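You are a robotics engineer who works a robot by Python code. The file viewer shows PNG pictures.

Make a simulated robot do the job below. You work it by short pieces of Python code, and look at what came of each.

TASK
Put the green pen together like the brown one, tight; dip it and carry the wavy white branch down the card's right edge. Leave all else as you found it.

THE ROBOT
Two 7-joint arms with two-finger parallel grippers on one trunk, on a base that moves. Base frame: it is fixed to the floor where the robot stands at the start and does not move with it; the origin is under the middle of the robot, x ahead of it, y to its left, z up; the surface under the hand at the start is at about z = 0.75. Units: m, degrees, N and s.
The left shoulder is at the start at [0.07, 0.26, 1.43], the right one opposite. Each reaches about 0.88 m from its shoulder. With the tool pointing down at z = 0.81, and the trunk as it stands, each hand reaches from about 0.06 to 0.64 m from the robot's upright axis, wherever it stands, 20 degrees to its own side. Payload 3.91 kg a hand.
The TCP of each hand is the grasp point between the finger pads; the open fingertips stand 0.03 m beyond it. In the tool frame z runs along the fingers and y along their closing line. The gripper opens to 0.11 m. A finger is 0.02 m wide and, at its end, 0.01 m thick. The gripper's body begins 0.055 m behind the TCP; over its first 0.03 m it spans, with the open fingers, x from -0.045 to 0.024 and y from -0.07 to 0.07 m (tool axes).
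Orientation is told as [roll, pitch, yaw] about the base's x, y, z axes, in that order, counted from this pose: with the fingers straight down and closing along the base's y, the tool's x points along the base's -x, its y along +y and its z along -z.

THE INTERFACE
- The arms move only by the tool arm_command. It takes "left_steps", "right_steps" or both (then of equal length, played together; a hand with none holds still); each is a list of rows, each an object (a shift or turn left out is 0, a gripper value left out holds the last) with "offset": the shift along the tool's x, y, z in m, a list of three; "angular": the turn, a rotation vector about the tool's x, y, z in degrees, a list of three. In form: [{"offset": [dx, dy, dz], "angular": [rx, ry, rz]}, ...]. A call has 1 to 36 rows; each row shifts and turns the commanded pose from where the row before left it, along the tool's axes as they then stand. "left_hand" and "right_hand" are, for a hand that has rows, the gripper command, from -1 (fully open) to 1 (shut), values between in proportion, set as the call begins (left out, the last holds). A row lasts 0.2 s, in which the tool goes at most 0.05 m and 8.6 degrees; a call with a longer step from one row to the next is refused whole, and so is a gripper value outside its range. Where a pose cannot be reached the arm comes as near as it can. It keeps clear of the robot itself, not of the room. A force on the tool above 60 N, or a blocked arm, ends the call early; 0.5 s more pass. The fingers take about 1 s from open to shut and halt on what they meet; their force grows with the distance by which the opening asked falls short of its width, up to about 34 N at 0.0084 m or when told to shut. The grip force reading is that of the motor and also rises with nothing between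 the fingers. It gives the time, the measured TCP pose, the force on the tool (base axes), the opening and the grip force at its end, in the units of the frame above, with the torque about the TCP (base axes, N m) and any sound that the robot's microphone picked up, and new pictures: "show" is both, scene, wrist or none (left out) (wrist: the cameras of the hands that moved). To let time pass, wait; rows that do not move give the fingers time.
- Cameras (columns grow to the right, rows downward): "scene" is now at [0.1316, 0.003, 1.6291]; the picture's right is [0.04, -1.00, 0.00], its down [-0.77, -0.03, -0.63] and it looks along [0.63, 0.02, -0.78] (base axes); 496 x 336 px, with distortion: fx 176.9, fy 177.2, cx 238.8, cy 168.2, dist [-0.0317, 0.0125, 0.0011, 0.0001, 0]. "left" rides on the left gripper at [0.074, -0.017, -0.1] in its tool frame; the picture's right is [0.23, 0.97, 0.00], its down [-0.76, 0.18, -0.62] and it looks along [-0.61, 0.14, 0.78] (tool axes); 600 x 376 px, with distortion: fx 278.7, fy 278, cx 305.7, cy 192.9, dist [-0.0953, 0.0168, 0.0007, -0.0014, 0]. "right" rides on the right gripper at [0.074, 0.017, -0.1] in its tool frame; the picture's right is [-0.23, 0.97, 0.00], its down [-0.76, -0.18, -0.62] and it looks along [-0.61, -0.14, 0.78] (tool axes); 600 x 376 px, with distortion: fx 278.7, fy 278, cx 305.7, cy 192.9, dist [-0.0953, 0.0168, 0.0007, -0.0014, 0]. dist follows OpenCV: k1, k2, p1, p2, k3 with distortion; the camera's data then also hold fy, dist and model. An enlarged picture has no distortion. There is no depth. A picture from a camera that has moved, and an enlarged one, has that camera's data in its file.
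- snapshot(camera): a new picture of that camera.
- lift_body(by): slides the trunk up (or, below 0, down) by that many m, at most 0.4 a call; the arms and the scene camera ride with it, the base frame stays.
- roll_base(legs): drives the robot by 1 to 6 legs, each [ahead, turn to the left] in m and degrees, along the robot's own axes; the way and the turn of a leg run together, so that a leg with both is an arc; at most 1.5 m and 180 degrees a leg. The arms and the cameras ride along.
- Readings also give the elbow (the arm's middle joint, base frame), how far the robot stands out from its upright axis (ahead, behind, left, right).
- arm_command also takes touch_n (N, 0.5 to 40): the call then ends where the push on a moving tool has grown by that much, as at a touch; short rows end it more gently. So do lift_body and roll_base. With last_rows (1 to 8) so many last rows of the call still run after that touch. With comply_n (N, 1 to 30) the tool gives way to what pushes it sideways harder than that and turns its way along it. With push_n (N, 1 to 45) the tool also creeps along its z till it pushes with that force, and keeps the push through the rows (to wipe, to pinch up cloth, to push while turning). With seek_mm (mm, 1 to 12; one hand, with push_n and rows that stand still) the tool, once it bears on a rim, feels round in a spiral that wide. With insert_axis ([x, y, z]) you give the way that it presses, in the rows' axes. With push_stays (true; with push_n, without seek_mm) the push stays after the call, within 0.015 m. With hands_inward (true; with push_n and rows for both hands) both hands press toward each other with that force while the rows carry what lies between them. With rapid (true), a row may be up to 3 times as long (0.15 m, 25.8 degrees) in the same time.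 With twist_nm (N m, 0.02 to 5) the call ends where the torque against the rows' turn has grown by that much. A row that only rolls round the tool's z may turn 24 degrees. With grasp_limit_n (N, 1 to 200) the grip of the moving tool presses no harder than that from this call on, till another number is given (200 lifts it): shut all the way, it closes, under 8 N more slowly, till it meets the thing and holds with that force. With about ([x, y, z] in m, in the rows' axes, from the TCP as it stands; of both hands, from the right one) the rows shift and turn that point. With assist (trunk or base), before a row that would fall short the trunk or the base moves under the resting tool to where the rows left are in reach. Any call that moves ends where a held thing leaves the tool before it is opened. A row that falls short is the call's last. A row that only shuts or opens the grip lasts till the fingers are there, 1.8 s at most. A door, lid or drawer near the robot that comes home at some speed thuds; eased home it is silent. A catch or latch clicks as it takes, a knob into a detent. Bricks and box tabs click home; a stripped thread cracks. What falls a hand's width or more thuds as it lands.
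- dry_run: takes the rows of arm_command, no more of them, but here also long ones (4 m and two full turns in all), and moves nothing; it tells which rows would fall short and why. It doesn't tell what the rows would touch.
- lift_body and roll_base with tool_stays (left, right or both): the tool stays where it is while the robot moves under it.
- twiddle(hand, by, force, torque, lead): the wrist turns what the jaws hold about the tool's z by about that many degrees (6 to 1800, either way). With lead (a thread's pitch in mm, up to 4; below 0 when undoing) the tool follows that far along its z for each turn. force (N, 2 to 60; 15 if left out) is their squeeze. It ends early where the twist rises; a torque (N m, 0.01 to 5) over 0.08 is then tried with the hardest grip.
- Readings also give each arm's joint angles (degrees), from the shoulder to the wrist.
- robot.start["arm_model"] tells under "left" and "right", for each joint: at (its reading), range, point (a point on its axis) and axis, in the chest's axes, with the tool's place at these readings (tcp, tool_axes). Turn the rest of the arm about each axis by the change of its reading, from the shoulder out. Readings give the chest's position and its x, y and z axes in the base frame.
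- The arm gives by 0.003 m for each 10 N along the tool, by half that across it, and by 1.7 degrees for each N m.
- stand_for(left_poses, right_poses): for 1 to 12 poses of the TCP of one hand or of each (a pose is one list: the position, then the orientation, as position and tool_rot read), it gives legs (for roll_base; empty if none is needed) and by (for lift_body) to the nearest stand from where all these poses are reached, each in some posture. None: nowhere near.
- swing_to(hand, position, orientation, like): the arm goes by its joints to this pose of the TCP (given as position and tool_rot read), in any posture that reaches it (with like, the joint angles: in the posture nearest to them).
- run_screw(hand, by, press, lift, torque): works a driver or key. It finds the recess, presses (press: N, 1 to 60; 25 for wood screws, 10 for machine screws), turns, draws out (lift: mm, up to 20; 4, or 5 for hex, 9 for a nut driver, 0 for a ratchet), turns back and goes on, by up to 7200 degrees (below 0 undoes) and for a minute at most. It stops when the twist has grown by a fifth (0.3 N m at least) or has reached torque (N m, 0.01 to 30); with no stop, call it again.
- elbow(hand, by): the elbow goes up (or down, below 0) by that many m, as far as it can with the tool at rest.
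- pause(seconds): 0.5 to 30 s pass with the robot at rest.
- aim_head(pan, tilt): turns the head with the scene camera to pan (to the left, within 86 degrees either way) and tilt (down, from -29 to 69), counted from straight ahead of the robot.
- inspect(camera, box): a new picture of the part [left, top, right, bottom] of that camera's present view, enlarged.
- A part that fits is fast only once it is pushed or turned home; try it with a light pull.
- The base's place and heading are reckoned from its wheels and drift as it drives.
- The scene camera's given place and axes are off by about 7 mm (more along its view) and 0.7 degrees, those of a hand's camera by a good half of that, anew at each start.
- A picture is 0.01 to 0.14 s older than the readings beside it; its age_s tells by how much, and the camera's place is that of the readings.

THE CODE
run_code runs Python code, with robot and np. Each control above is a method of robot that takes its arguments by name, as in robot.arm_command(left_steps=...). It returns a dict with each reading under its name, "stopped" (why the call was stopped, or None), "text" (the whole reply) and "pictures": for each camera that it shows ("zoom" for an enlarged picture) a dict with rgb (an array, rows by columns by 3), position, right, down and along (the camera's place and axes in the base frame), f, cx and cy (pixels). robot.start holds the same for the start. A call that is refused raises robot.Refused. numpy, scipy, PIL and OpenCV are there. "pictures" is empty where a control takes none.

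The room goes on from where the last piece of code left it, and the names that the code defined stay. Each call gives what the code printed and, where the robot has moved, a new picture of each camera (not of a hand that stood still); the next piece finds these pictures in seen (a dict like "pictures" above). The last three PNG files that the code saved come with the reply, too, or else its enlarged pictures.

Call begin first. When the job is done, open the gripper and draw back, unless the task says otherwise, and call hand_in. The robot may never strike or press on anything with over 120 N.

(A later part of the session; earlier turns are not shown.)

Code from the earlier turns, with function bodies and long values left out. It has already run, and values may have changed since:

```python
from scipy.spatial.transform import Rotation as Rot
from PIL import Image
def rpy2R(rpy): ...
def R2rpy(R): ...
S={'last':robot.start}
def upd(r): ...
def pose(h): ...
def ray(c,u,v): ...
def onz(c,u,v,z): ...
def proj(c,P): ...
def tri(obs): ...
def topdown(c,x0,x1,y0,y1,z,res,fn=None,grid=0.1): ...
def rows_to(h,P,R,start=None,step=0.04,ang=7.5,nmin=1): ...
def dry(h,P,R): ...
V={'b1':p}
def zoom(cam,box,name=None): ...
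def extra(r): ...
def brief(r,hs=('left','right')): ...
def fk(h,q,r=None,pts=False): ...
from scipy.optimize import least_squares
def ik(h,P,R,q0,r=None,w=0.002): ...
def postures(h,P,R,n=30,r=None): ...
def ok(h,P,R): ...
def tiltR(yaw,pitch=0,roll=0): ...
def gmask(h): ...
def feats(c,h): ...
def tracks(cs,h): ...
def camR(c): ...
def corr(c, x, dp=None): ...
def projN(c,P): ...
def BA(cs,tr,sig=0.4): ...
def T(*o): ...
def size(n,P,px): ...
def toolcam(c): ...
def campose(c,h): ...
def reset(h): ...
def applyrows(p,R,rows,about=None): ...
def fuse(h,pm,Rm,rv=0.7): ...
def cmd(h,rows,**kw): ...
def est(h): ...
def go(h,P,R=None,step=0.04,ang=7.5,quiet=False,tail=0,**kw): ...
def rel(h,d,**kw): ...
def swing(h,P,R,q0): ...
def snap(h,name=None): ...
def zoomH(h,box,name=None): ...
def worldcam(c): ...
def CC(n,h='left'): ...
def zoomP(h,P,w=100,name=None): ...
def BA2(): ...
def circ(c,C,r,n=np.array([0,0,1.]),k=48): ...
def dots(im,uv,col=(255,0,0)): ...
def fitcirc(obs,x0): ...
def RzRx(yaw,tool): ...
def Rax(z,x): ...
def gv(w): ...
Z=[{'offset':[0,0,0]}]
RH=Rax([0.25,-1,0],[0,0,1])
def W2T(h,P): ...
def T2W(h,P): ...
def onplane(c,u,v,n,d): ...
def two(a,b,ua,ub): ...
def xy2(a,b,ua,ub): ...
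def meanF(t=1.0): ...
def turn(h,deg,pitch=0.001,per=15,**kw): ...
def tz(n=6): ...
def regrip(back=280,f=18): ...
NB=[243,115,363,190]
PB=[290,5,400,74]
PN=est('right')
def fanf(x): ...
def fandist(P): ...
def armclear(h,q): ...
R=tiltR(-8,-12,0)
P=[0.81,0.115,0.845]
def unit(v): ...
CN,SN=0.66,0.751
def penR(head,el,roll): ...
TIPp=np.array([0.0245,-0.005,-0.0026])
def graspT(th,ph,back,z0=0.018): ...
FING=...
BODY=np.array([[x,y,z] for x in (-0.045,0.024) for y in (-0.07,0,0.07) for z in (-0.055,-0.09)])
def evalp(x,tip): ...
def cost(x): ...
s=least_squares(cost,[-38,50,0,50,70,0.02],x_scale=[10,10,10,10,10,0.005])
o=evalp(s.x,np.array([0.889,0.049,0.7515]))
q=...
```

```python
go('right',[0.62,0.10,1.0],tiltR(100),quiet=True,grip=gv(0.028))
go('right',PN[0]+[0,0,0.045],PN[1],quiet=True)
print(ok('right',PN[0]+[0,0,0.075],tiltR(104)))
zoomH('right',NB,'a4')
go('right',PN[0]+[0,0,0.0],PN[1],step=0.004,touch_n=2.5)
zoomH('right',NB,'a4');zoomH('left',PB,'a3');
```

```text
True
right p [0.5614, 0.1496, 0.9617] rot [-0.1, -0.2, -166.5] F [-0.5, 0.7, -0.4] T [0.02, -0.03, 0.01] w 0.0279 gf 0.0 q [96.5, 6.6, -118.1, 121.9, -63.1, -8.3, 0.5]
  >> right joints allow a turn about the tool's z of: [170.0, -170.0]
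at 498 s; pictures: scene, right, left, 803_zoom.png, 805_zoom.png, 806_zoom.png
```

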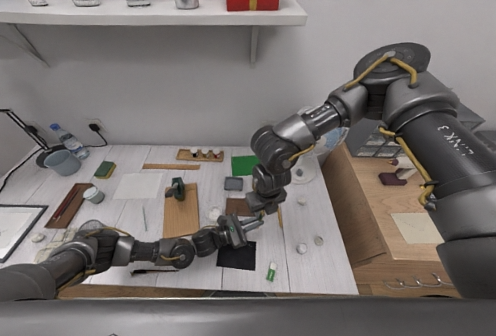

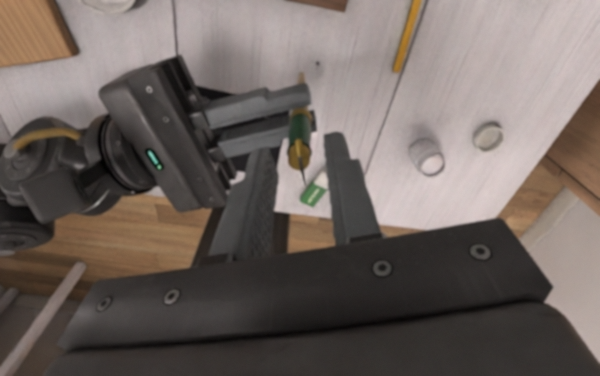

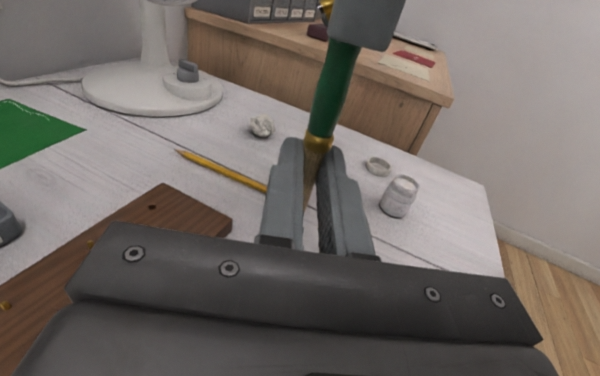

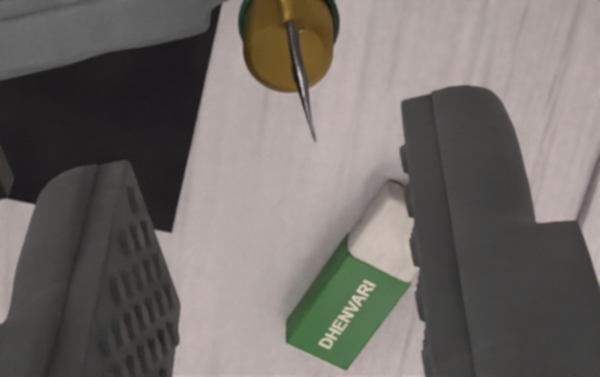

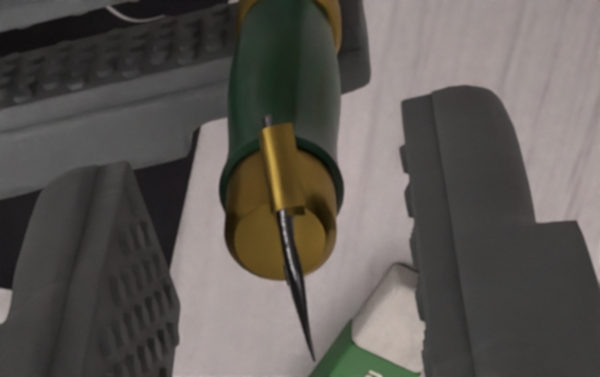

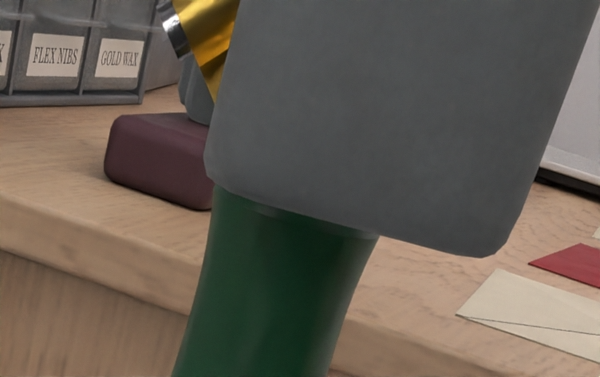

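```python
go('right',PN[0]+[0,0,-0.027],PN[1],step=0.004,touch_n=2.5,quiet=True)
r=cmd('right',Z*8,grip=1,grasp_limit_n=20);print(r['right_width'],r['right_finger_force']);meanF(0.6)
zoomH('right',[233,125,363,245],'a4')
r=cmd('left',Z*4,grip=gv(0.022));print(r['left_width'])
p=est('right')[0]
go('right',p+[0,0,0.036],tiltR(104),step=0.005)
zoomH('left',[240,20,420,210],'w6');
```

```text
0.0126 20.1
meanF L [0.35, -0.65, -0.17] R [-0.4, 0.76, 0.5] T [0.05, 0.01, -0.01] [0.01, 0.02, 0.0]
0.0218
right p [0.562, 0.1487, 0.97] rot [0.0, -0.1, 103.9] F [-0.3, -1.1, -0.1] T [0.03, 0.01, 0.0] w 0.0126 gf 19.5 q [94.3, 8.3, -113.2, 122.4, -68.5, -8.2, 90.1]
  >> right joints allow a turn about the tool's z of: [80.0, -260.0]
at 508 s; pictures: scene, right, left, 811_zoom.png, 814_zoom.png
```

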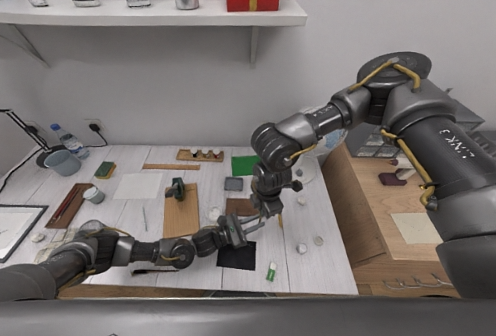

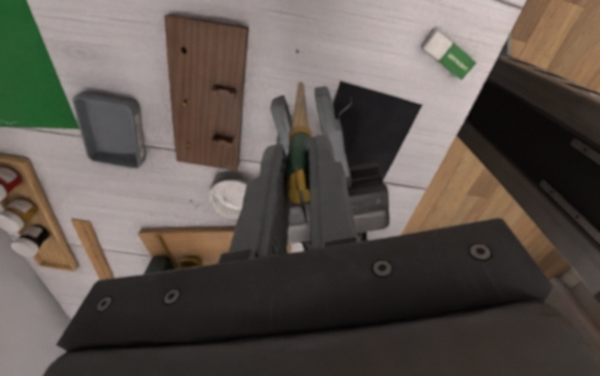

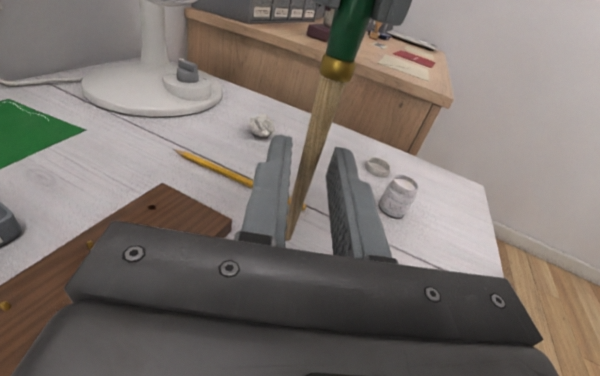

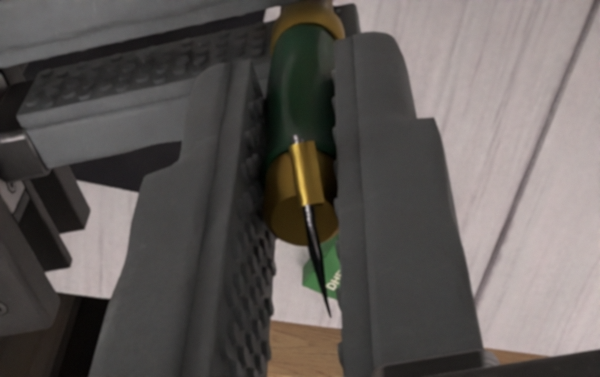

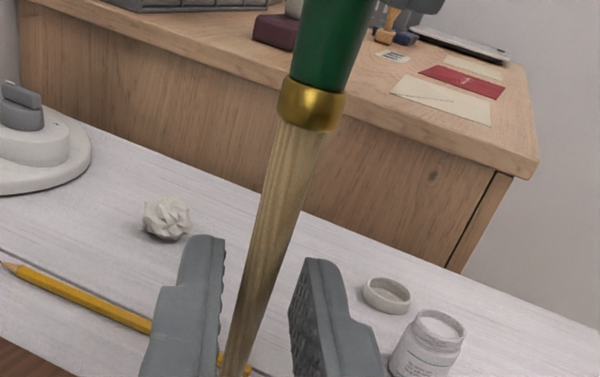

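```python
r=cmd('left',Z*6,grip=1);print(r['left_width'],r['left_finger_force']);meanF(0.6)
GFACE=T2W('right',[0,0,0.0048]);print(W2T('left',GFACE))
cmd('right',Z*4,grip=gv(0.032));p,R=est('right')
go('right',p+R[:,0]*0.05+[0,0,0.01],step=0.008,quiet=True)
go('right',p+R[:,0]*0.16+[0,0,0.0],tiltR(104,-25,0),quiet=True)
zoomP('right',GFACE,200,'p2')
RH2=RH@Rot.from_euler('z',180,degrees=True).as_matrix();RH1=RH@Rot.from_euler('z',90,degrees=True).as_matrix()
print(ok('left',[0.555,0.20,0.96],RH1))
```

```text
0.0076 33.5
meanF L [1.03, 0.92, 0.0] R [-0.99, -0.42, -0.07] T [0.01, 0.03, 0.03] [-0.06, 0.07, 0.0]
[ 0.0976 -0.0001  0.0209]
  dry: left hand would fall short: row 4, 5, 6, 7 (row 4: joint 3, 7 at its end (1 is at the shoulder); short by 0.012 m and 10.0 degrees; another posture of the arm reaches the last pose; with assist the robot looks for a plac
False
at 514 s; pictures: scene, right, left, 822_zoom.png
```

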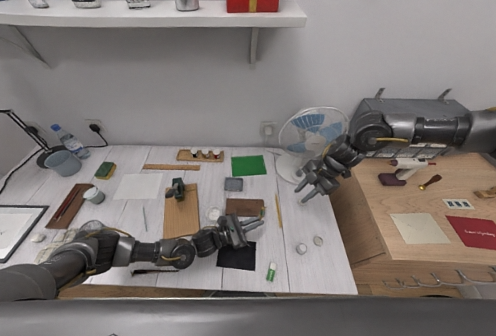

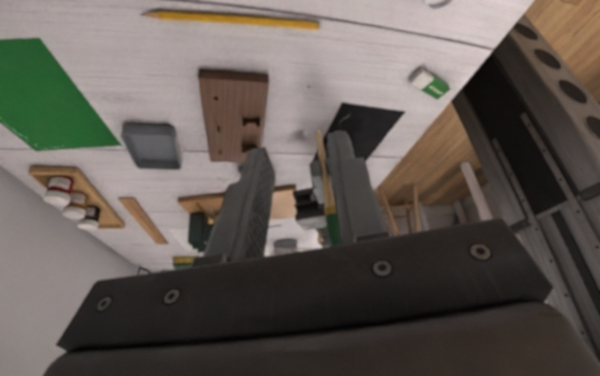

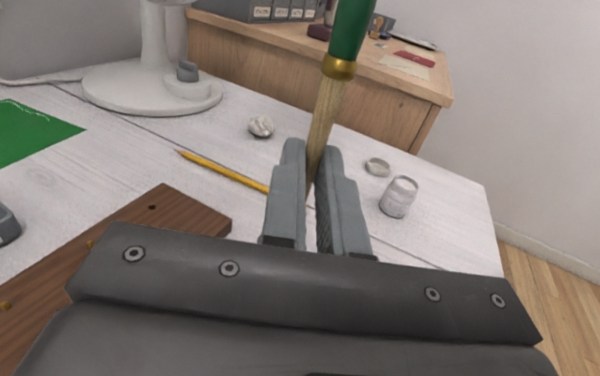

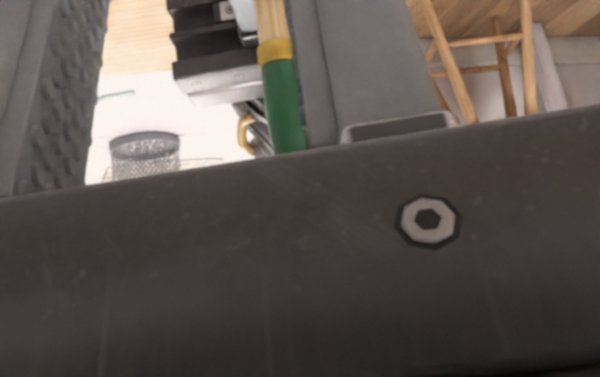

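```python
RH1=RH@Rot.from_euler('z',-90,degrees=True).as_matrix()
go('left',[0.555,0.21,0.96],RH,quiet=True)
if ok('left',[0.555,0.21,0.96],RH1):
    go('left',[0.555,0.21,0.96],RH1,quiet=True)
    if ok('left',[0.555,0.21,0.96],RH2): r=go('left',[0.555,0.21,0.96],RH2);print(r['left_elbow'])
def handover(th=56,back=0.024):
    p,R=est('left');a=R[:,0];h=R[:,2];face=p+R@np.array([0.0976,0,0.0209])
    Rp=np.stack([a,h,np.cross(a,h)],1);o,Rg=graspT(th,90,back);Rr=Rp@Rg.T;return face-Rr@o,Rr,face,Rp
PH,RHr,FACE,RP=handover();print(PH,R2rpy(RHr),RHr)
print(ok('right',PH-RHr[:,2]*0.07,RHr))
```

```text
left p [0.5542, 0.2108, 0.9599] rot [-113.5, -89.9, 37.4] F [-0.8, -0.1, -0.5] T [0.03, -0.02, -0.03] w 0.0076 gf 34.6 q [23.7, 34.5, -81.7, 115.0, 12.1, -0.4, 28.9]
  >> left joints allow a turn about the tool's z of: [200.0, -150.0]
[0.464, 0.695, 1.0086]
[0.5631 0.1756 0.8964] [  0.1477 -55.964  103.791 ] [[ 0.1334 -0.9707 -0.2   ]
 [-0.5436 -0.2405  0.8042]
 [-0.8287  0.0014 -0.5597]]
True
at 521 s; pictures: scene, left
```

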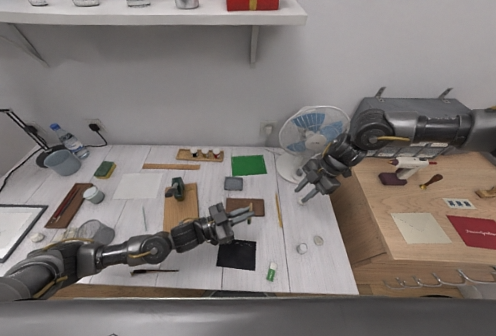

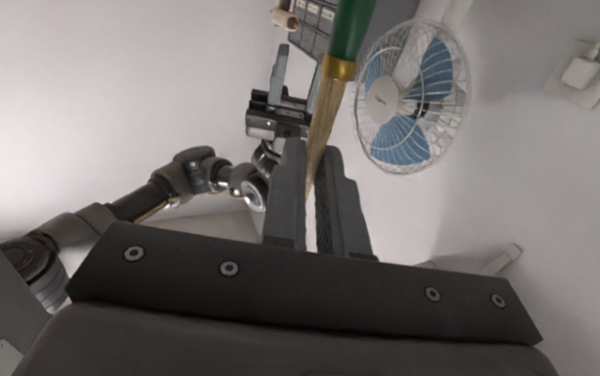

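```python
go('right',PH-RHr[:,2]*0.08,RHr,quiet=True)
print(ok('right',PH,RHr))
r=go('right',PH-RHr[:,2]*0.04,RHr,step=0.02)
z=zoomP('right',FACE+RP[:,0]*0.0,170,'h1');c=CC('h1');im=z['rgb'].copy()
dots(im,circ(c,FACE,0.0068,n=RP[:,0]));dots(im,circ(c,FACE-RP[:,0]*0.042,0.006,n=RP[:,0]));dots(im,proj(c,FACE+RP@TIPp),(0,255,255));Image.fromarray(im).save('o.png')
```

```text
True
right p [0.5724, 0.1441, 0.9165] rot [0.4, -56.0, 104.0] F [0.4, 0.2, 0.8] T [0.02, -0.02, -0.02] w 0.0318 gf 0.0 q [69.4, 38.8, -107.5, 104.3, -28.3, 21.3, 40.4]
  >> right joints allow a turn about the tool's z of: [140.0, -220.0]
at 524 s; pictures: scene, right, left, o.png
```

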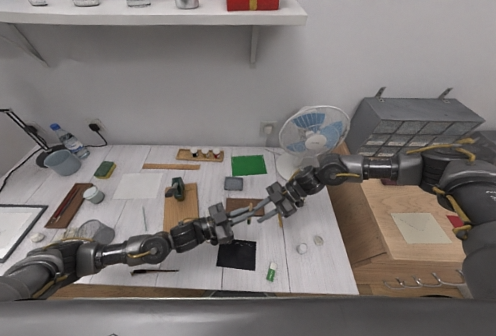

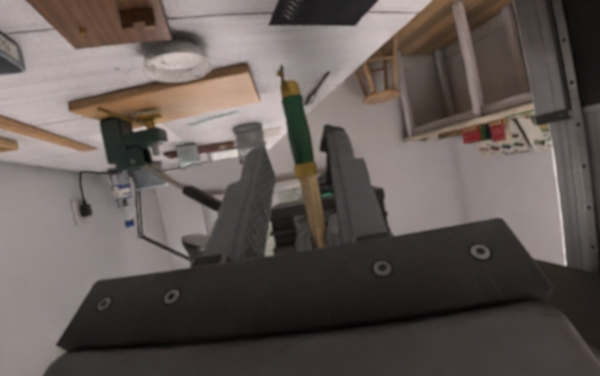

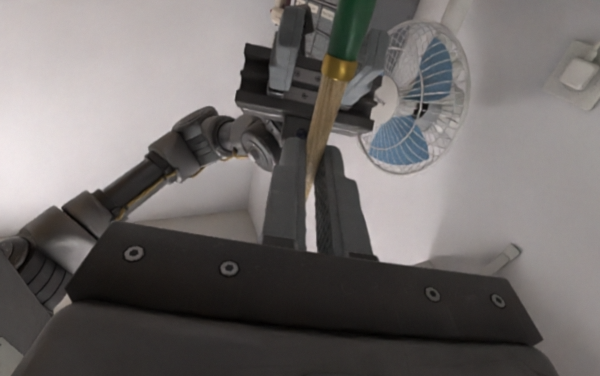

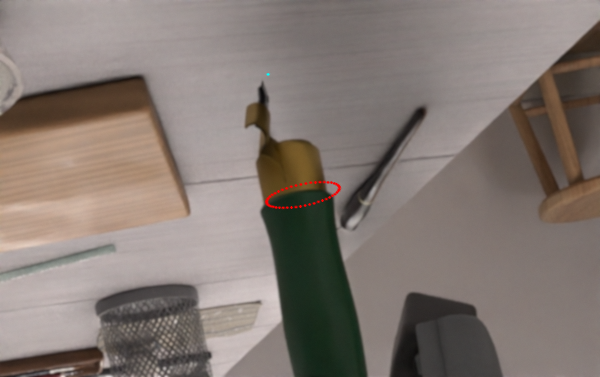

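```python
Q=onplane(CC('h1'),297,201,RP[:,1],RP[:,1]@FACE);print((Q-FACE)*1000);PH2=PH+(Q-FACE)
r=go('right',PH2,RHr,step=0.005,touch_n=3)
z=zoomH('right',[215,55,385,205],'h2');c=CC('h2');im=z['rgb'].copy()
dots(im,circ(c,Q,0.0068,n=RP[:,0]));dots(im,proj(c,Q+RP@TIPp),(0,255,255));Image.fromarray(im).save('o.png')
```

```text
[1.1972 0.2971 0.8398]
right p [0.5642, 0.1767, 0.8958] rot [0.4, -56.0, 103.5] F [0.6, -0.4, -0.4] T [0.04, 0.01, -0.06] w 0.0318 gf 0.0 q [65.9, 34.6, -106.9, 102.9, -26.8, 17.3, 40.8]
  >> right joints allow a turn about the tool's z of: [140.0, -220.0]
at 526 s; pictures: scene, right, o.png
```

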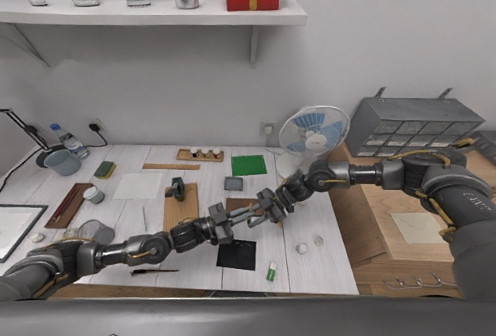

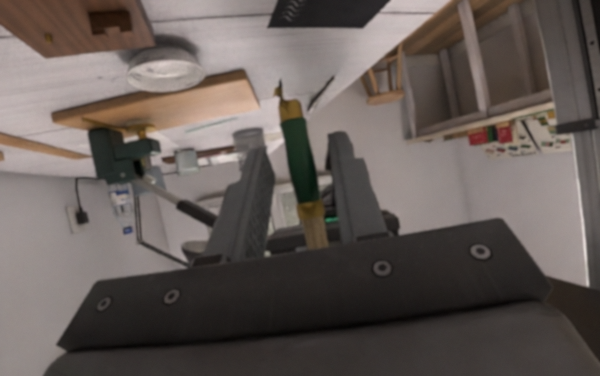

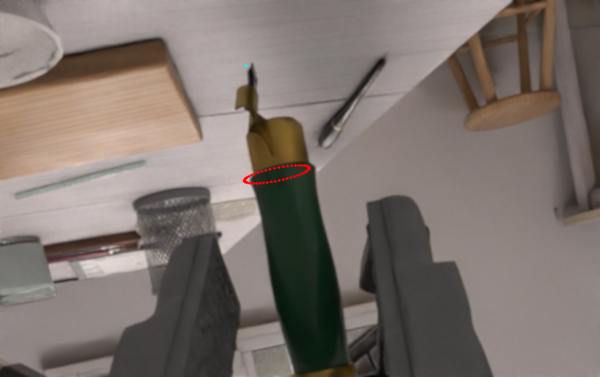

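```python
cmd('right',[{'offset':[0,0.0008,0]}])
r=cmd('right',Z*7,grip=1,grasp_limit_n=200);print(r['right_width'],r['right_finger_force']);meanF(0.6)
assert 0.010<r['right_width']<0.0145
r=cmd('left',Z*4,grip=gv(0.03));print(r['left_width'])
p,R=est('left');go('left',p-R[:,2]*0.07,step=0.01)
zoomH('right',[215,55,385,205],'h3');
```

```text
0.0125 33.8
meanF L [-1.01, 0.02, -0.29] R [0.97, 0.34, -0.09] T [0.01, 0.04, 0.0] [-0.02, 0.0, -0.01]
0.0298
left p [0.537, 0.28, 0.9605] rot [-117.4, -90.0, 41.4] F [0.2, -0.6, 0.5] T [0.01, 0.01, -0.01] w 0.0298 gf 0.2 q [20.3, 44.9, -82.0, 120.3, 13.8, 5.3, 28.0]
  >> left joints allow a turn about the tool's z of: [200.0, -140.0]
at 532 s; pictures: scene, right, left, 846_zoom.png
```

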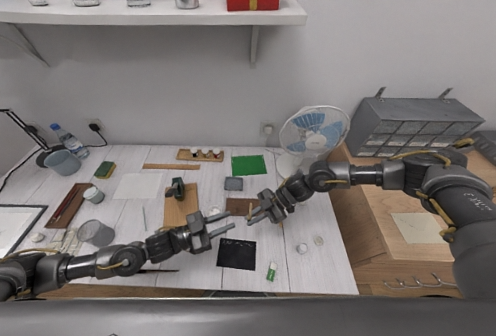

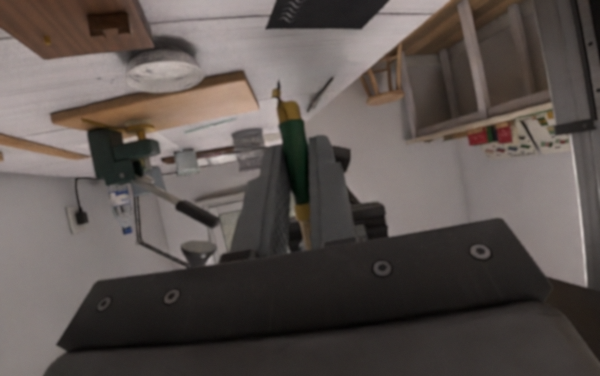

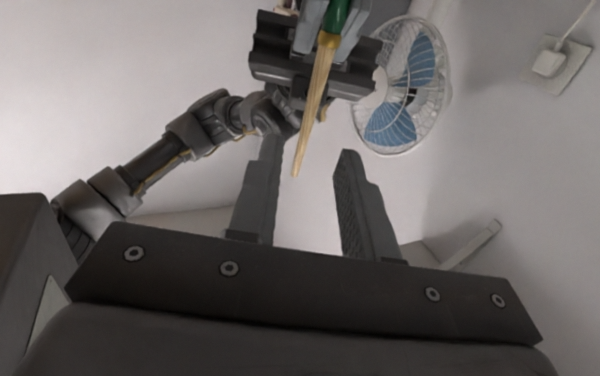

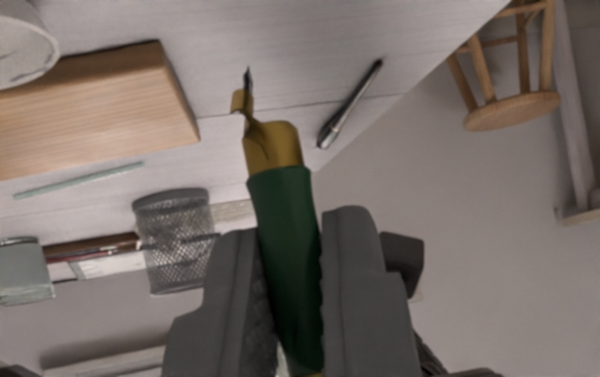

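```python
o_,Rg_=graspT(56,90,0.024);TIP=o_+Rg_@TIPp;print(TIP)
go('left',[0.52,0.30,0.93],tiltR(-85,-65,0),quiet=True,grip=-1)
go('right',[0.56,0.10,0.92],tiltR(130,-20,0),quiet=True)
r=go('right',[0.52,0.10,0.88],tiltR(185,0,0))
Rl=tiltR(-90,-45,0)
if ok('left',[0.54,0.24,0.87],Rl): r=go('left',[0.54,0.24,0.87],Rl);print(r['left_elbow'])
zoomP('left',T2W('right',TIP)+[0,0,0.01],100,'k1');zoomP('right',T2W('right',TIP),100,'k2');print(proj(CC('k1'),T2W('right',TIP)),proj(CC('k2'),T2W('right',TIP)))
```

```text
[ 0.0374 -0.0026  0.0493]
right p [0.5195, 0.1007, 0.8802] rot [0.2, 0.0, -175.1] F [0.2, -0.1, -0.2] T [0.01, -0.02, -0.03] w 0.0125 gf 34.1 q [86.5, 11.3, -127.3, 123.6, -59.0, -23.0, 4.6]
  >> right joints allow a turn about the tool's z of: [170.0, -180.0]
left p [0.5387, 0.2394, 0.8698] rot [-0.2, -44.9, -90.1] F [-0.1, 1.0, 0.9] T [0.02, 0.01, -0.02] w 0.1097 gf 0.0 q [47.6, 31.7, -92.5, 117.1, -29.1, -29.5, 56.8]
  >> left joints allow a turn about the tool's z of: [240.0, -120.0]
[0.5721, 0.6681, 1.078]
[307.6076 128.8599] [302.6104 198.8082]
at 538 s; pictures: scene, right, left, 854_zoom.png, 856_zoom.png
```

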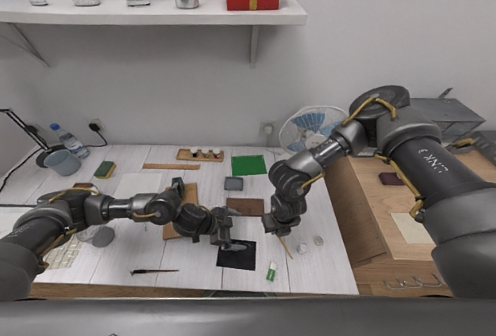

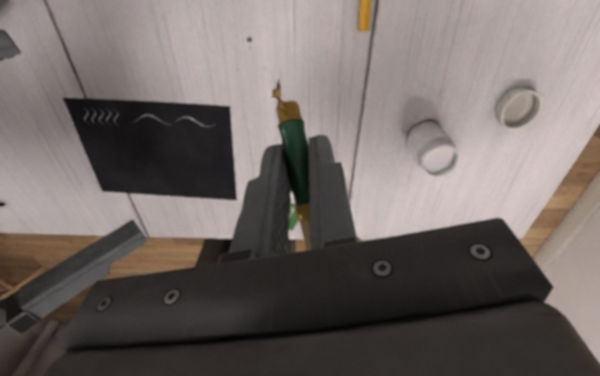

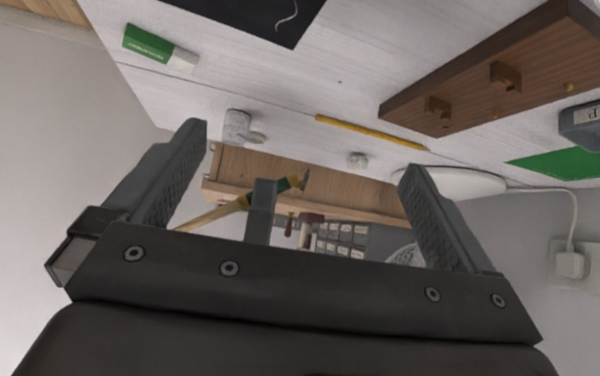

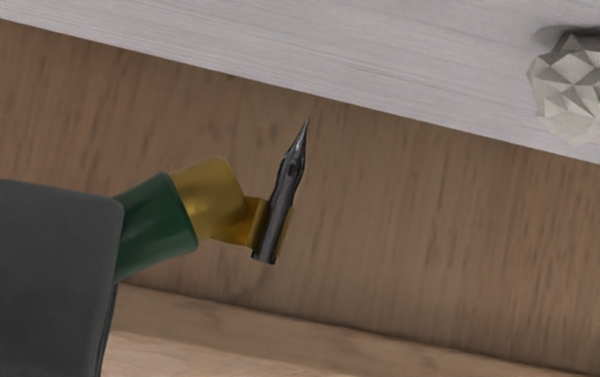

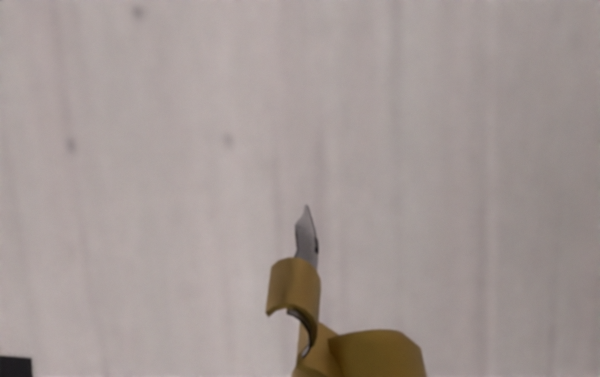

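```python
P,e=T(('k1',308,118),('k2',307,205));print(W2T('right',P),e)
c=CC('k1');hl=onplane(c,264,258,est('right')[1][:,1],est('right')[1][:,1]@P);print('heel',W2T('right',hl))
T1=W2T('right',P)
go('right',[0.53,0.11,0.87],tiltR(215,0,0),quiet=True)
zoomP('left',T2W('right',T1)+[0,0,0.01],100,'k3');print(proj(CC('k3'),T2W('right',T1)))
TB=[229,50,329,113]
zoomH('right',TB,'k4');print(proj(toolcam(V['k4']),T1))
```

```text
[ 0.0368 -0.0027  0.0509] [0.41 0.41]
heel [ 0.0338 -0.0027  0.0274]
[308.6565 126.2536]
[299.5329 176.4767]
at 540 s; pictures: scene, right, 860_zoom.png, 861_zoom.png
```

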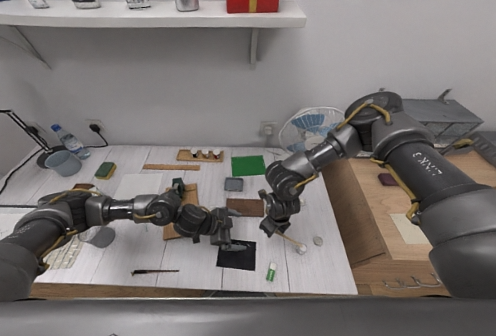

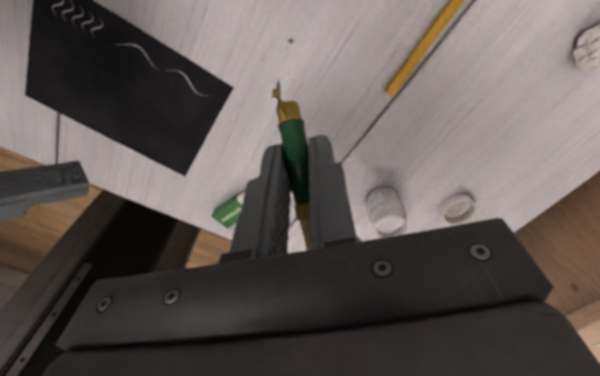

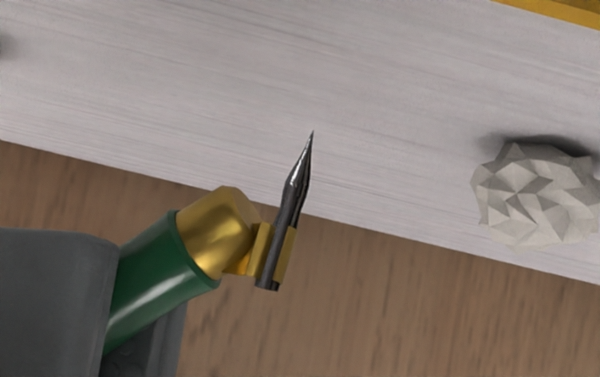

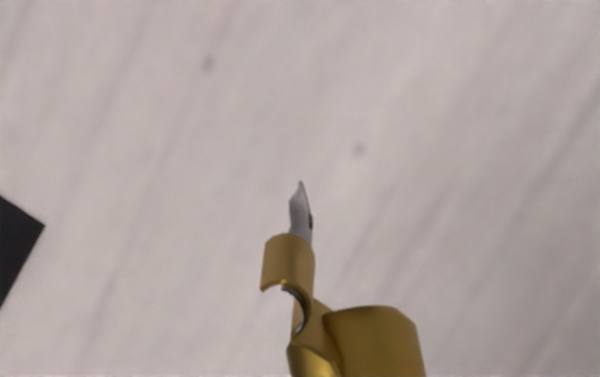

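```python
P,e=T(('k3',314,130),('k4',301,180));T2=W2T('right',P);print(T2,e)
tc=toolcam(V['k4']);TIP=onz(tc,301,180,(T1[2]+T2[2])/2);print('TIP',TIP)
DT=unit([0.127,0,0.992])
def writeR(head,el,roll=0):
    head,el,roll=np.radians([head,el,roll]);f=np.array([np.cos(head),np.sin(head),0]);up=np.array([0,0,1.])
    d=f*np.cos(el)-up*np.sin(el);c=f*np.sin(el)+up*np.cos(el);l=np.cross(c,d)
    l,c=l*np.cos(roll)-c*np.sin(roll),c*np.cos(roll)+l*np.sin(roll)
    y=np.array([0,1.,0]);return np.stack([d,c,l],1)@np.stack([DT,y,np.cross(y,DT)],1).T
def tipP(P,R): return np.array(P,float)-R@TIP
def tipnow(): return T2W('right',TIP)
BE=np.array([0.888,0.049,0.7515])
AT=unit([np.sin(np.radians(56)),0,np.cos(np.radians(56))])
for hd,el,ro in ((-42,50,0),(-45,50,4),(-48,50,5),(-40,48,5)):
    R=writeR(hd,el,ro);out=[]
    for P in (BE,[0.862,0.044,0.7515],BE+[0,0,0.03]):
        p=tipP(P,R);q,e=ik('right',p,R,[62,-5,-105,40,-52,-45,-100]);out.append(armclear('right',q).min())
    p=tipP(BE,R);q,e=ik('right',p,R,[62,-5,-105,40,-52,-45,-100])
    print(hd,el,ro,R2rpy(R).round(0),'fing',((p+FING@R.T)[:,2].min()-0.7515).round(4),'body',((p+BODY@R.T)[:,2].min()-0.7515).round(3),'fan',out,'a',(R@AT).round(2),q.round(0),round(e,3))
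```

```text
[ 0.0371 -0.0023  0.0504] [0.5 0.5]
TIP [ 0.0365 -0.0026  0.0506]
-42 50 0 [  40.   -6. -137.] fing 0.0105 body 0.038 fan [np.float64(0.035), np.float64(0.041), np.float64(0.016)] a [ 0.82  0.27 -0.51] [  61.  -11. -101.   19.  -50.  -44. -116.] 0.002
-45 50 4 [  40.   -8. -137.] fing 0.0116 body 0.038 fan [np.float64(0.035), np.float64(0.04), np.float64(0.017)] a [ 0.8   0.26 -0.54] [  60.  -12.  -93.   15.  -45.  -50. -128.] 0.004
-48 50 5 [  40.   -9. -139.] fing 0.0119 body 0.038 fan [np.float64(0.037), np.float64(0.041), np.float64(0.019)] a [ 0.81  0.22 -0.55] [  58.  -13.  -84.   13.  -38.  -56. -137.] 0.006
-40 48 5 [  42.   -9. -131.] fing 0.0109 body 0.034 fan [np.float64(0.034), np.float64(0.039), np.float64(0.015)] a [ 0.78  0.32 -0.53] [  62.  -10. -107.   24.  -51.  -44. -116.] 0.002
at 540 s; pictures: none, as the robot has not moved
```

```python
RW=writeR(-47,50,3);INK=np.array([0.4631,-0.0046,0.7865])
for dz in (0,-0.05,-0.09):
    r=dict(S['last']);r['chest position']=list(np.array(r['chest position'])+[0,0,dz])
    for nm,P,R,q0 in (('write',BE,RW,[70,-5,-115,45,-50,-35,-95]),('dip200',INK,tiltR(200,15,0),[85,30,-125,125,-55,-25,-10]),('dip170',INK,tiltR(170,15,0),[85,30,-125,125,-55,-25,20]),('dip230',INK,tiltR(230,15,0),[85,30,-125,125,-55,-25,-40])):
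        q,e=ik('right',tipP(P,R),R,q0,r=r);print(dz,nm,q.round(0),round(e,3),fk('right',q,r,True)[2][3].round(2),(R@AT).round(2),(R@DT).round(2))
```

```text
0 write [  59.  -13.  -87.   12.  -41.  -53. -132.] 0.007 [0.56 0.09 1.13] [ 0.82  0.22 -0.53] [ 0.44 -0.47 -0.77]
0 dip200 [  58.   54. -125.  133.  -26.  -60.  -72.] 0.007 [ 0.4  -0.3   1.17] [ 0.89  0.32 -0.33] [ 0.36  0.13 -0.93]
0 dip170 [  69.   16. -145.  135.  -70.  -69.   38.] 0.006 [ 0.56 -0.12  1.15] [ 0.93 -0.16 -0.33] [ 0.37 -0.07 -0.93]
0 dip230 [  66.   58. -129.  129.  -23.  -42. -105.] 0.003 [ 0.39 -0.32  1.2 ] [ 0.61  0.72 -0.33] [ 0.24  0.29 -0.93]
-0.05 write [  68.  -14. -111.   22.  -65.  -36. -100.] 0.002 [0.58 0.08 1.11] [ 0.82  0.22 -0.53] [ 0.44 -0.47 -0.77]
-0.05 dip200 [  77.   46. -144.  142.  -27.  -62.  -55.] 0.024 [ 0.47 -0.28  1.18] [ 0.89  0.32 -0.33] [ 0.36  0.13 -0.93]
-0.05 dip170 [  76.   15. -145.  142.  -71.  -64.   42.] 1.542 [ 0.57 -0.11  1.14] [ 0.93 -0.16 -0.33] [ 0.37 -0.07 -0.93]
-0.05 dip230 [  71.   61. -125.  137.  -37.  -43.  -95.] 0.003 [ 0.38 -0.33  1.18] [ 0.61  0.72 -0.33] [ 0.24  0.29 -0.93]
-0.09 write [  74.  -10. -112.   34.  -73.  -34.  -90.] 0.0 [0.59 0.06 1.11] [ 0.82  0.22 -0.53] [ 0.44 -0.47 -0.77]
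-0.09 dip200 [  85.   49. -145.  142.  -28.  -52.  -56.] 3.117 [ 0.46 -0.29  1.17] [ 0.89  0.32 -0.33] [ 0.36  0.13 -0.93]
-0.09 dip170 [  84.   20. -145.  142.  -55.  -55.   23.] 4.469 [ 0.58 -0.15  1.16] [ 0.93 -0.16 -0.33] [ 0.37 -0.07 -0.93]
-0.09 dip230 [  91.   56. -145.  142.  -29.  -40.  -90.] 0.55 [ 0.42 -0.32  1.2 ] [ 0.61  0.72 -0.33] [ 0.24  0.29 -0.93]
at 540 s; pictures: none, as the robot has not moved
```

```python
for dz in (-0.06,-0.09,-0.12):
    r=dict(S['last']);r['chest position']=list(np.array(r['chest position'])+[0,0,dz])
    for nm,P,R,q0 in (('write',BE,RW,[70,0,-105,50,-55,-40,-95]),('dip190',INK,tiltR(190,-20,0),[85,30,-115,125,-55,-5,-10]),('dip190hi',INK+[0,0,0.04],tiltR(190,-20,0),[85,30,-115,125,-55,-5,-10]),('dip160',INK,tiltR(160,-20,0),[85,30,-115,125,-55,-5,20])):
        q,e=ik('right',tipP(P,R),R,q0,r=r);print(dz,nm,q.round(0),round(e,3),fk('right',q,r,True)[2][3].round(2),(R@AT).round(2),(R@DT).round(2))
```

```text
-0.06 write [  68.  -11. -104.   26.  -67.  -42. -101.] 0.001 [0.58 0.07 1.11] [ 0.82  0.22 -0.53] [ 0.44 -0.47 -0.77]
-0.06 dip190 [  86.   30. -125.  129.  -66.   -6.  -13.] 0.0 [ 0.55 -0.2   1.21] [ 0.58  0.1  -0.81] [-0.22 -0.04 -0.98]
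-0.06 dip190hi [  91.   31. -124.  134.  -68.   -2.   -9.] 0.0 [ 0.55 -0.2   1.24] [ 0.58  0.1  -0.81] [-0.22 -0.04 -0.98]
-0.06 dip160 [  84.   38. -123.  129.  -60.   -6.    8.] 0.0 [ 0.52 -0.24  1.2 ] [ 0.55 -0.2  -0.81] [-0.21  0.08 -0.98]
-0.09 write [  72.   -9. -104.   34.  -74.  -41.  -94.] 0.001 [0.59 0.05 1.1 ] [ 0.82  0.22 -0.53] [ 0.44 -0.47 -0.77]
-0.09 dip190 [  90.   31. -124.  133.  -67.   -3.  -10.] 0.0 [ 0.55 -0.2   1.2 ] [ 0.58  0.1  -0.81] [-0.22 -0.04 -0.98]
-0.09 dip190hi [  96.   32. -122.  138.  -68.    2.   -6.] 0.0 [ 0.55 -0.21  1.24] [ 0.58  0.1  -0.81] [-0.22 -0.04 -0.98]
-0.09 dip160 [  88.   39. -121.  133.  -62.   -3.   11.] 0.0 [ 0.51 -0.24  1.2 ] [ 0.55 -0.2  -0.81] [-0.21  0.08 -0.98]
-0.12 write [  75.   -8. -104.   39.  -79.  -40.  -89.] 0.0 [0.6  0.04 1.09] [ 0.82  0.22 -0.53] [ 0.44 -0.47 -0.77]
-0.12 dip190 [  94.   31. -123.  137.  -68.    1.   -7.] 0.0 [ 0.55 -0.21  1.2 ] [ 0.58  0.1  -0.81] [-0.22 -0.04 -0.98]
-0.12 dip190hi [ 100.   32. -120.  141.  -68.    7.   -4.] 0.0 [ 0.54 -0.21  1.24] [ 0.58  0.1  -0.81] [-0.22 -0.04 -0.98]
-0.12 dip160 [  92.   40. -120.  137.  -63.    0.   15.] 0.0 [ 0.51 -0.25  1.19] [ 0.55 -0.2  -0.81] [-0.21  0.08 -0.98]
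at 540 s; pictures: none, as the robot has not moved
```

```python
go('left',[0.54,0.29,0.95],Rl,quiet=True);go('right',[0.56,0.10,0.97],tiltR(215),quiet=True)
r=upd(robot.lift_body(by=-0.08));reset('left');reset('right');brief(r);print(r['left_elbow'],r['right_elbow'])
W1=np.array([0.78,0.10,0.83])
def gotip(P,R,**kw): return go('right',tipP(P,R),R,**kw)
def oktip(P,R): return ok('right',tipP(P,R),R)
print(oktip(W1,RW))
```

```text
left p [0.5388, 0.2896, 0.8711] rot [0.1, -45.1, -90.1] F [-0.3, 0.0, 1.3] T [0.0, -0.02, -0.01] w 0.1097 gf 0.0 q [56.0, 40.3, -90.9, 131.7, -36.7, -29.6, 69.2]
right p [0.5591, 0.1018, 0.8895] rot [0.0, 0.0, -144.9] F [0.2, -0.6, -0.7] T [0.02, -0.02, 0.01] w 0.0125 gf 34.2 q [98.0, 13.8, -120.7, 125.8, -61.8, -9.8, -25.3]
[0.5885, 0.7177, 1.0618] [0.5957, -0.102, 1.2676]
True
at 544 s; pictures: scene, right, left
```

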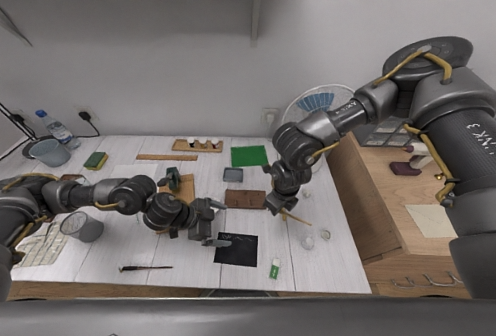

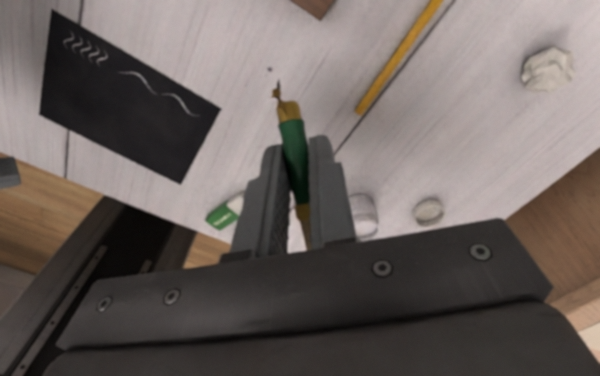

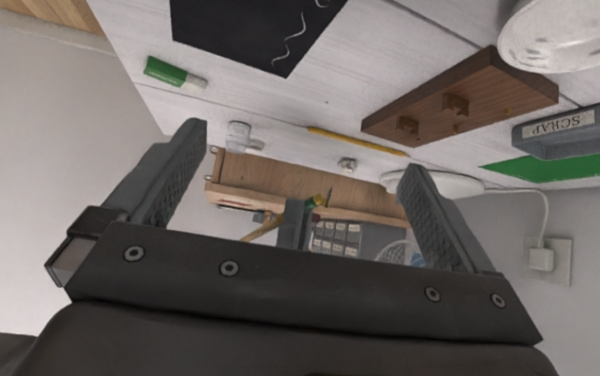

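```python
r=gotip(W1,RW);print(armclear('right',r['right_joint angles']),r['right_elbow'])
W2=np.array([0.85,0.07,0.772])
if oktip(W2,RW):
    r=gotip(W2,RW,step=0.02);print(armclear('right',r['right_joint angles']),r['right_elbow'],oktip(BE+[0,0,0.008],RW))
zoom('scene',[200,80,350,190]);
```

```text
right p [0.7363, 0.1017, 0.8724] rot [40.3, -7.3, -139.8] F [-0.3, -0.1, -0.3] T [0.04, -0.03, 0.0] w 0.0125 gf 34.1 q [95.1, -16.5, -136.9, 82.9, -78.2, -9.4, -39.1]
  >> right joints allow a turn about the tool's z of: [210.0, -130.0]
[0.213 0.185 0.136 0.11  0.16 ] [0.607, 0.095, 1.2427]
right p [0.8073, 0.0731, 0.818] rot [40.2, -7.4, -139.2] F [1.4, 0.4, -0.1] T [0.01, -0.02, 0.0] w 0.0125 gf 34.2 q [83.2, -13.7, -135.3, 55.3, -73.7, -15.3, -63.2]
  >> right joints allow a turn about the tool's z of: [240.0, -110.0]
[0.152 0.121 0.088 0.054 0.13 ] [0.6081, 0.0725, 1.1654] True
at 547 s; pictures: scene, right, 872_zoom.png
```

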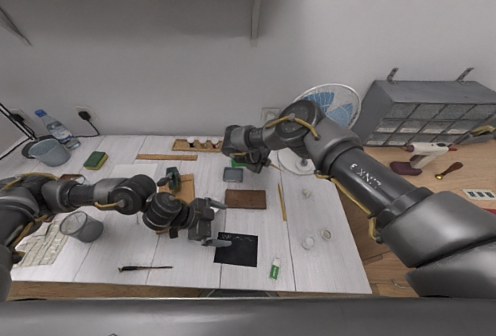

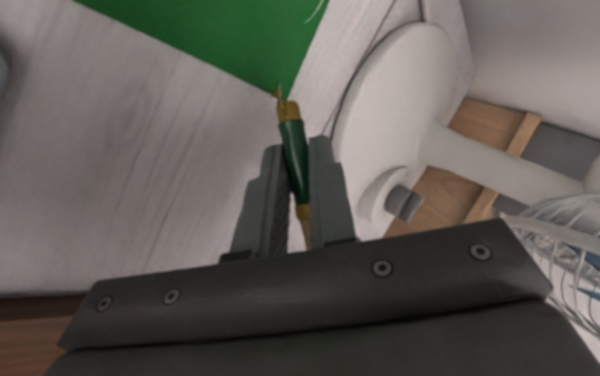

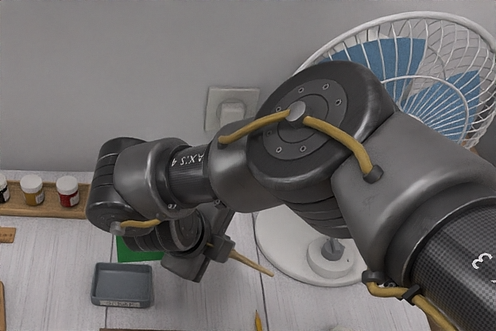

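```python
zoomH('right',[220,0,380,110],'d0')
r=gotip(BE+[0,0,0.006],RW,step=0.005,touch_n=3);print(armclear('right',r['right_joint angles']),tipnow())
zoomH('right',TB,'d1');zoomH('right',[200,10,380,170],'d2');zoomP('left',[0.85,0.03,0.85],160,'d3');
```

```text
right p [0.846, 0.0524, 0.8017] rot [40.5, -7.9, -139.3] F [-0.1, 0.0, -0.7] T [0.03, 0.06, 0.0] w 0.0125 gf 33.6 q [75.3, -13.2, -124.8, 33.5, -71.3, -23.0, -84.8]
  >> right joints allow a turn about the tool's z of: [360.0, -100.0]
[0.112 0.089 0.067 0.033 0.12 ] [0.8886 0.0489 0.7572]
at 550 s; pictures: scene, right, 876_zoom.png, 877_zoom.png, 879_zoom.png
```

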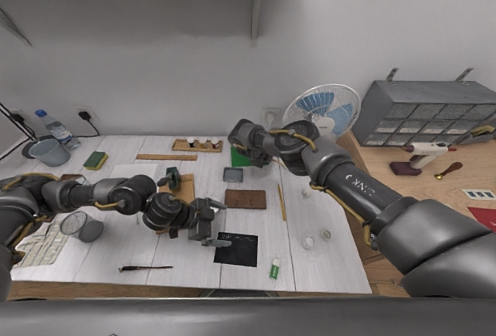

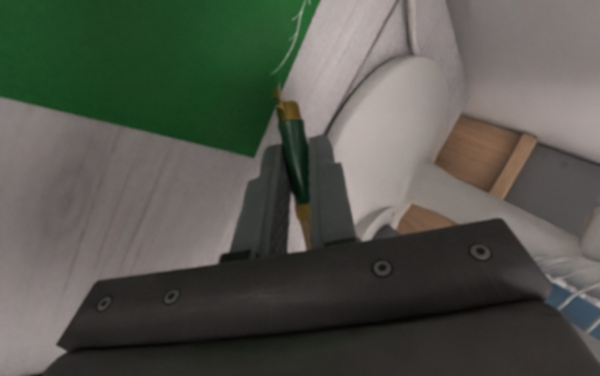

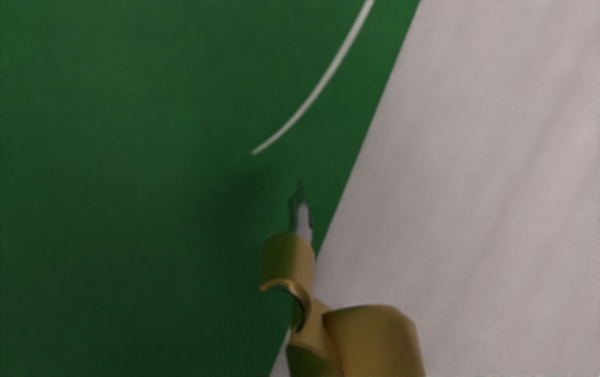

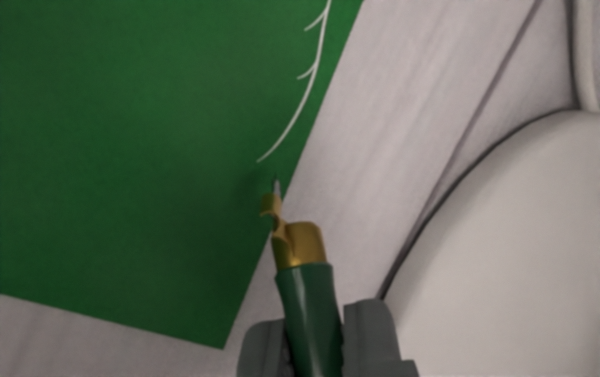

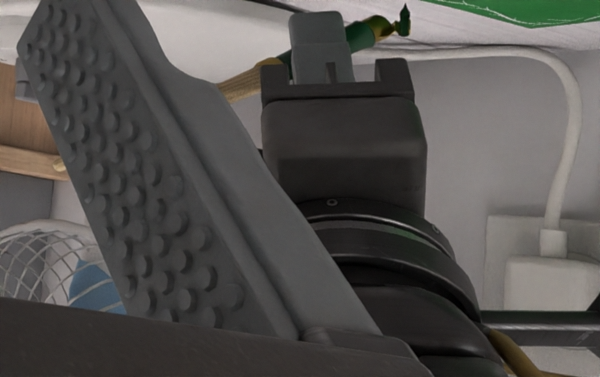

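```python
c=CC('d1');E1=onz(c,253,153,0.7515);print('end',E1,'corner',onz(CC('d2'),224,348,0.7515),'tip',tipnow())
CUM=np.zeros(3)
def step(d,t=1.0,show=True):
    # a pure shift in base axes, then a mean force
    global CUM
    d=np.array(d,float);R=est('right')[1];n=max(1,int(np.ceil(np.linalg.norm(d)/0.002)))
    r=cmd('right',[{'offset':R.T@d/n}]*n);CUM=CUM+d
    if r['stopped'] or 'heard' in r['text']: brief(r,['right'])
    r=upd(robot.pause(seconds=t));F=np.array(r['right_mean force'])
    if show: print((CUM*1000).round(2),'F',F,'tip',tipnow())
    return F
F0=step([E1[0]-tipnow()[0],E1[1]-tipnow()[1],0]);CUM=np.zeros(3)
step([0,0,-0.003])
for i in range(16):
    F=step([0,0,-0.0003])
    if F[2]>0.7: break
zoomH('right',TB,'d4');
```

```text
end [0.8893 0.0508 0.7515] corner [0.8424 0.0417 0.7515] tip [0.8886 0.0489 0.7572]
[0.71 1.82 0.  ] F [ 0.11  0.06 -0.47] tip [0.8893 0.0508 0.7575]
[ 0.  0. -3.] F [ 0.11  0.01 -0.31] tip [0.8892 0.0505 0.7544]
[ 0.   0.  -3.3] F [-0.04  0.37 -0.27] tip [0.8891 0.0503 0.7541]
[ 0.   0.  -3.6] F [-0.21 -0.01 -0.37] tip [0.889  0.0502 0.7538]
[ 0.   0.  -3.9] F [-0.08 -0.25 -0.35] tip [0.8889 0.0503 0.7536]
[ 0.   0.  -4.2] F [ 0.13 -0.09 -0.31] tip [0.8888 0.0504 0.7533]
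[ 0.   0.  -4.5] F [ 0.24 -0.18 -0.4 ] tip [0.8887 0.0504 0.753 ]
[ 0.   0.  -4.8] F [ 0.17 -0.04 -0.6 ] tip [0.8886 0.0504 0.7526]
[ 0.   0.  -5.1] F [ 0.11  0.11 -0.49] tip [0.8885 0.0504 0.7524]
[ 0.   0.  -5.4] F [-0.22  0.02 -0.31] tip [0.8886 0.0505 0.752 ]
[ 0.   0.  -5.7] F [-0.09  0.12 -0.53] tip [0.8886 0.0507 0.7518]
[ 0.  0. -6.] F [-0.19  0.06 -0.45] tip [0.8887 0.0507 0.7514]
[ 0.   0.  -6.3] F [-0.09 -0.04 -0.31] tip [0.8887 0.0507 0.7511]
[ 0.   0.  -6.6] F [-0.13  0.06 -0.49] tip [0.8887 0.0507 0.7508]
[ 0.   0.  -6.9] F [ 0.14 -0.01  0.29] tip [0.8886 0.0508 0.7506]
[ 0.   0.  -7.2] F [0.21 0.27 0.19] tip [0.8885 0.0509 0.7504]
[ 0.   0.  -7.5] F [-0.09 -0.01  0.25] tip [0.8884 0.0509 0.7502]
[ 0.   0.  -7.8] F [0.41 0.14 0.09] tip [0.8883 0.051  0.7501]
at 575 s; pictures: scene, right, 917_zoom.png
```

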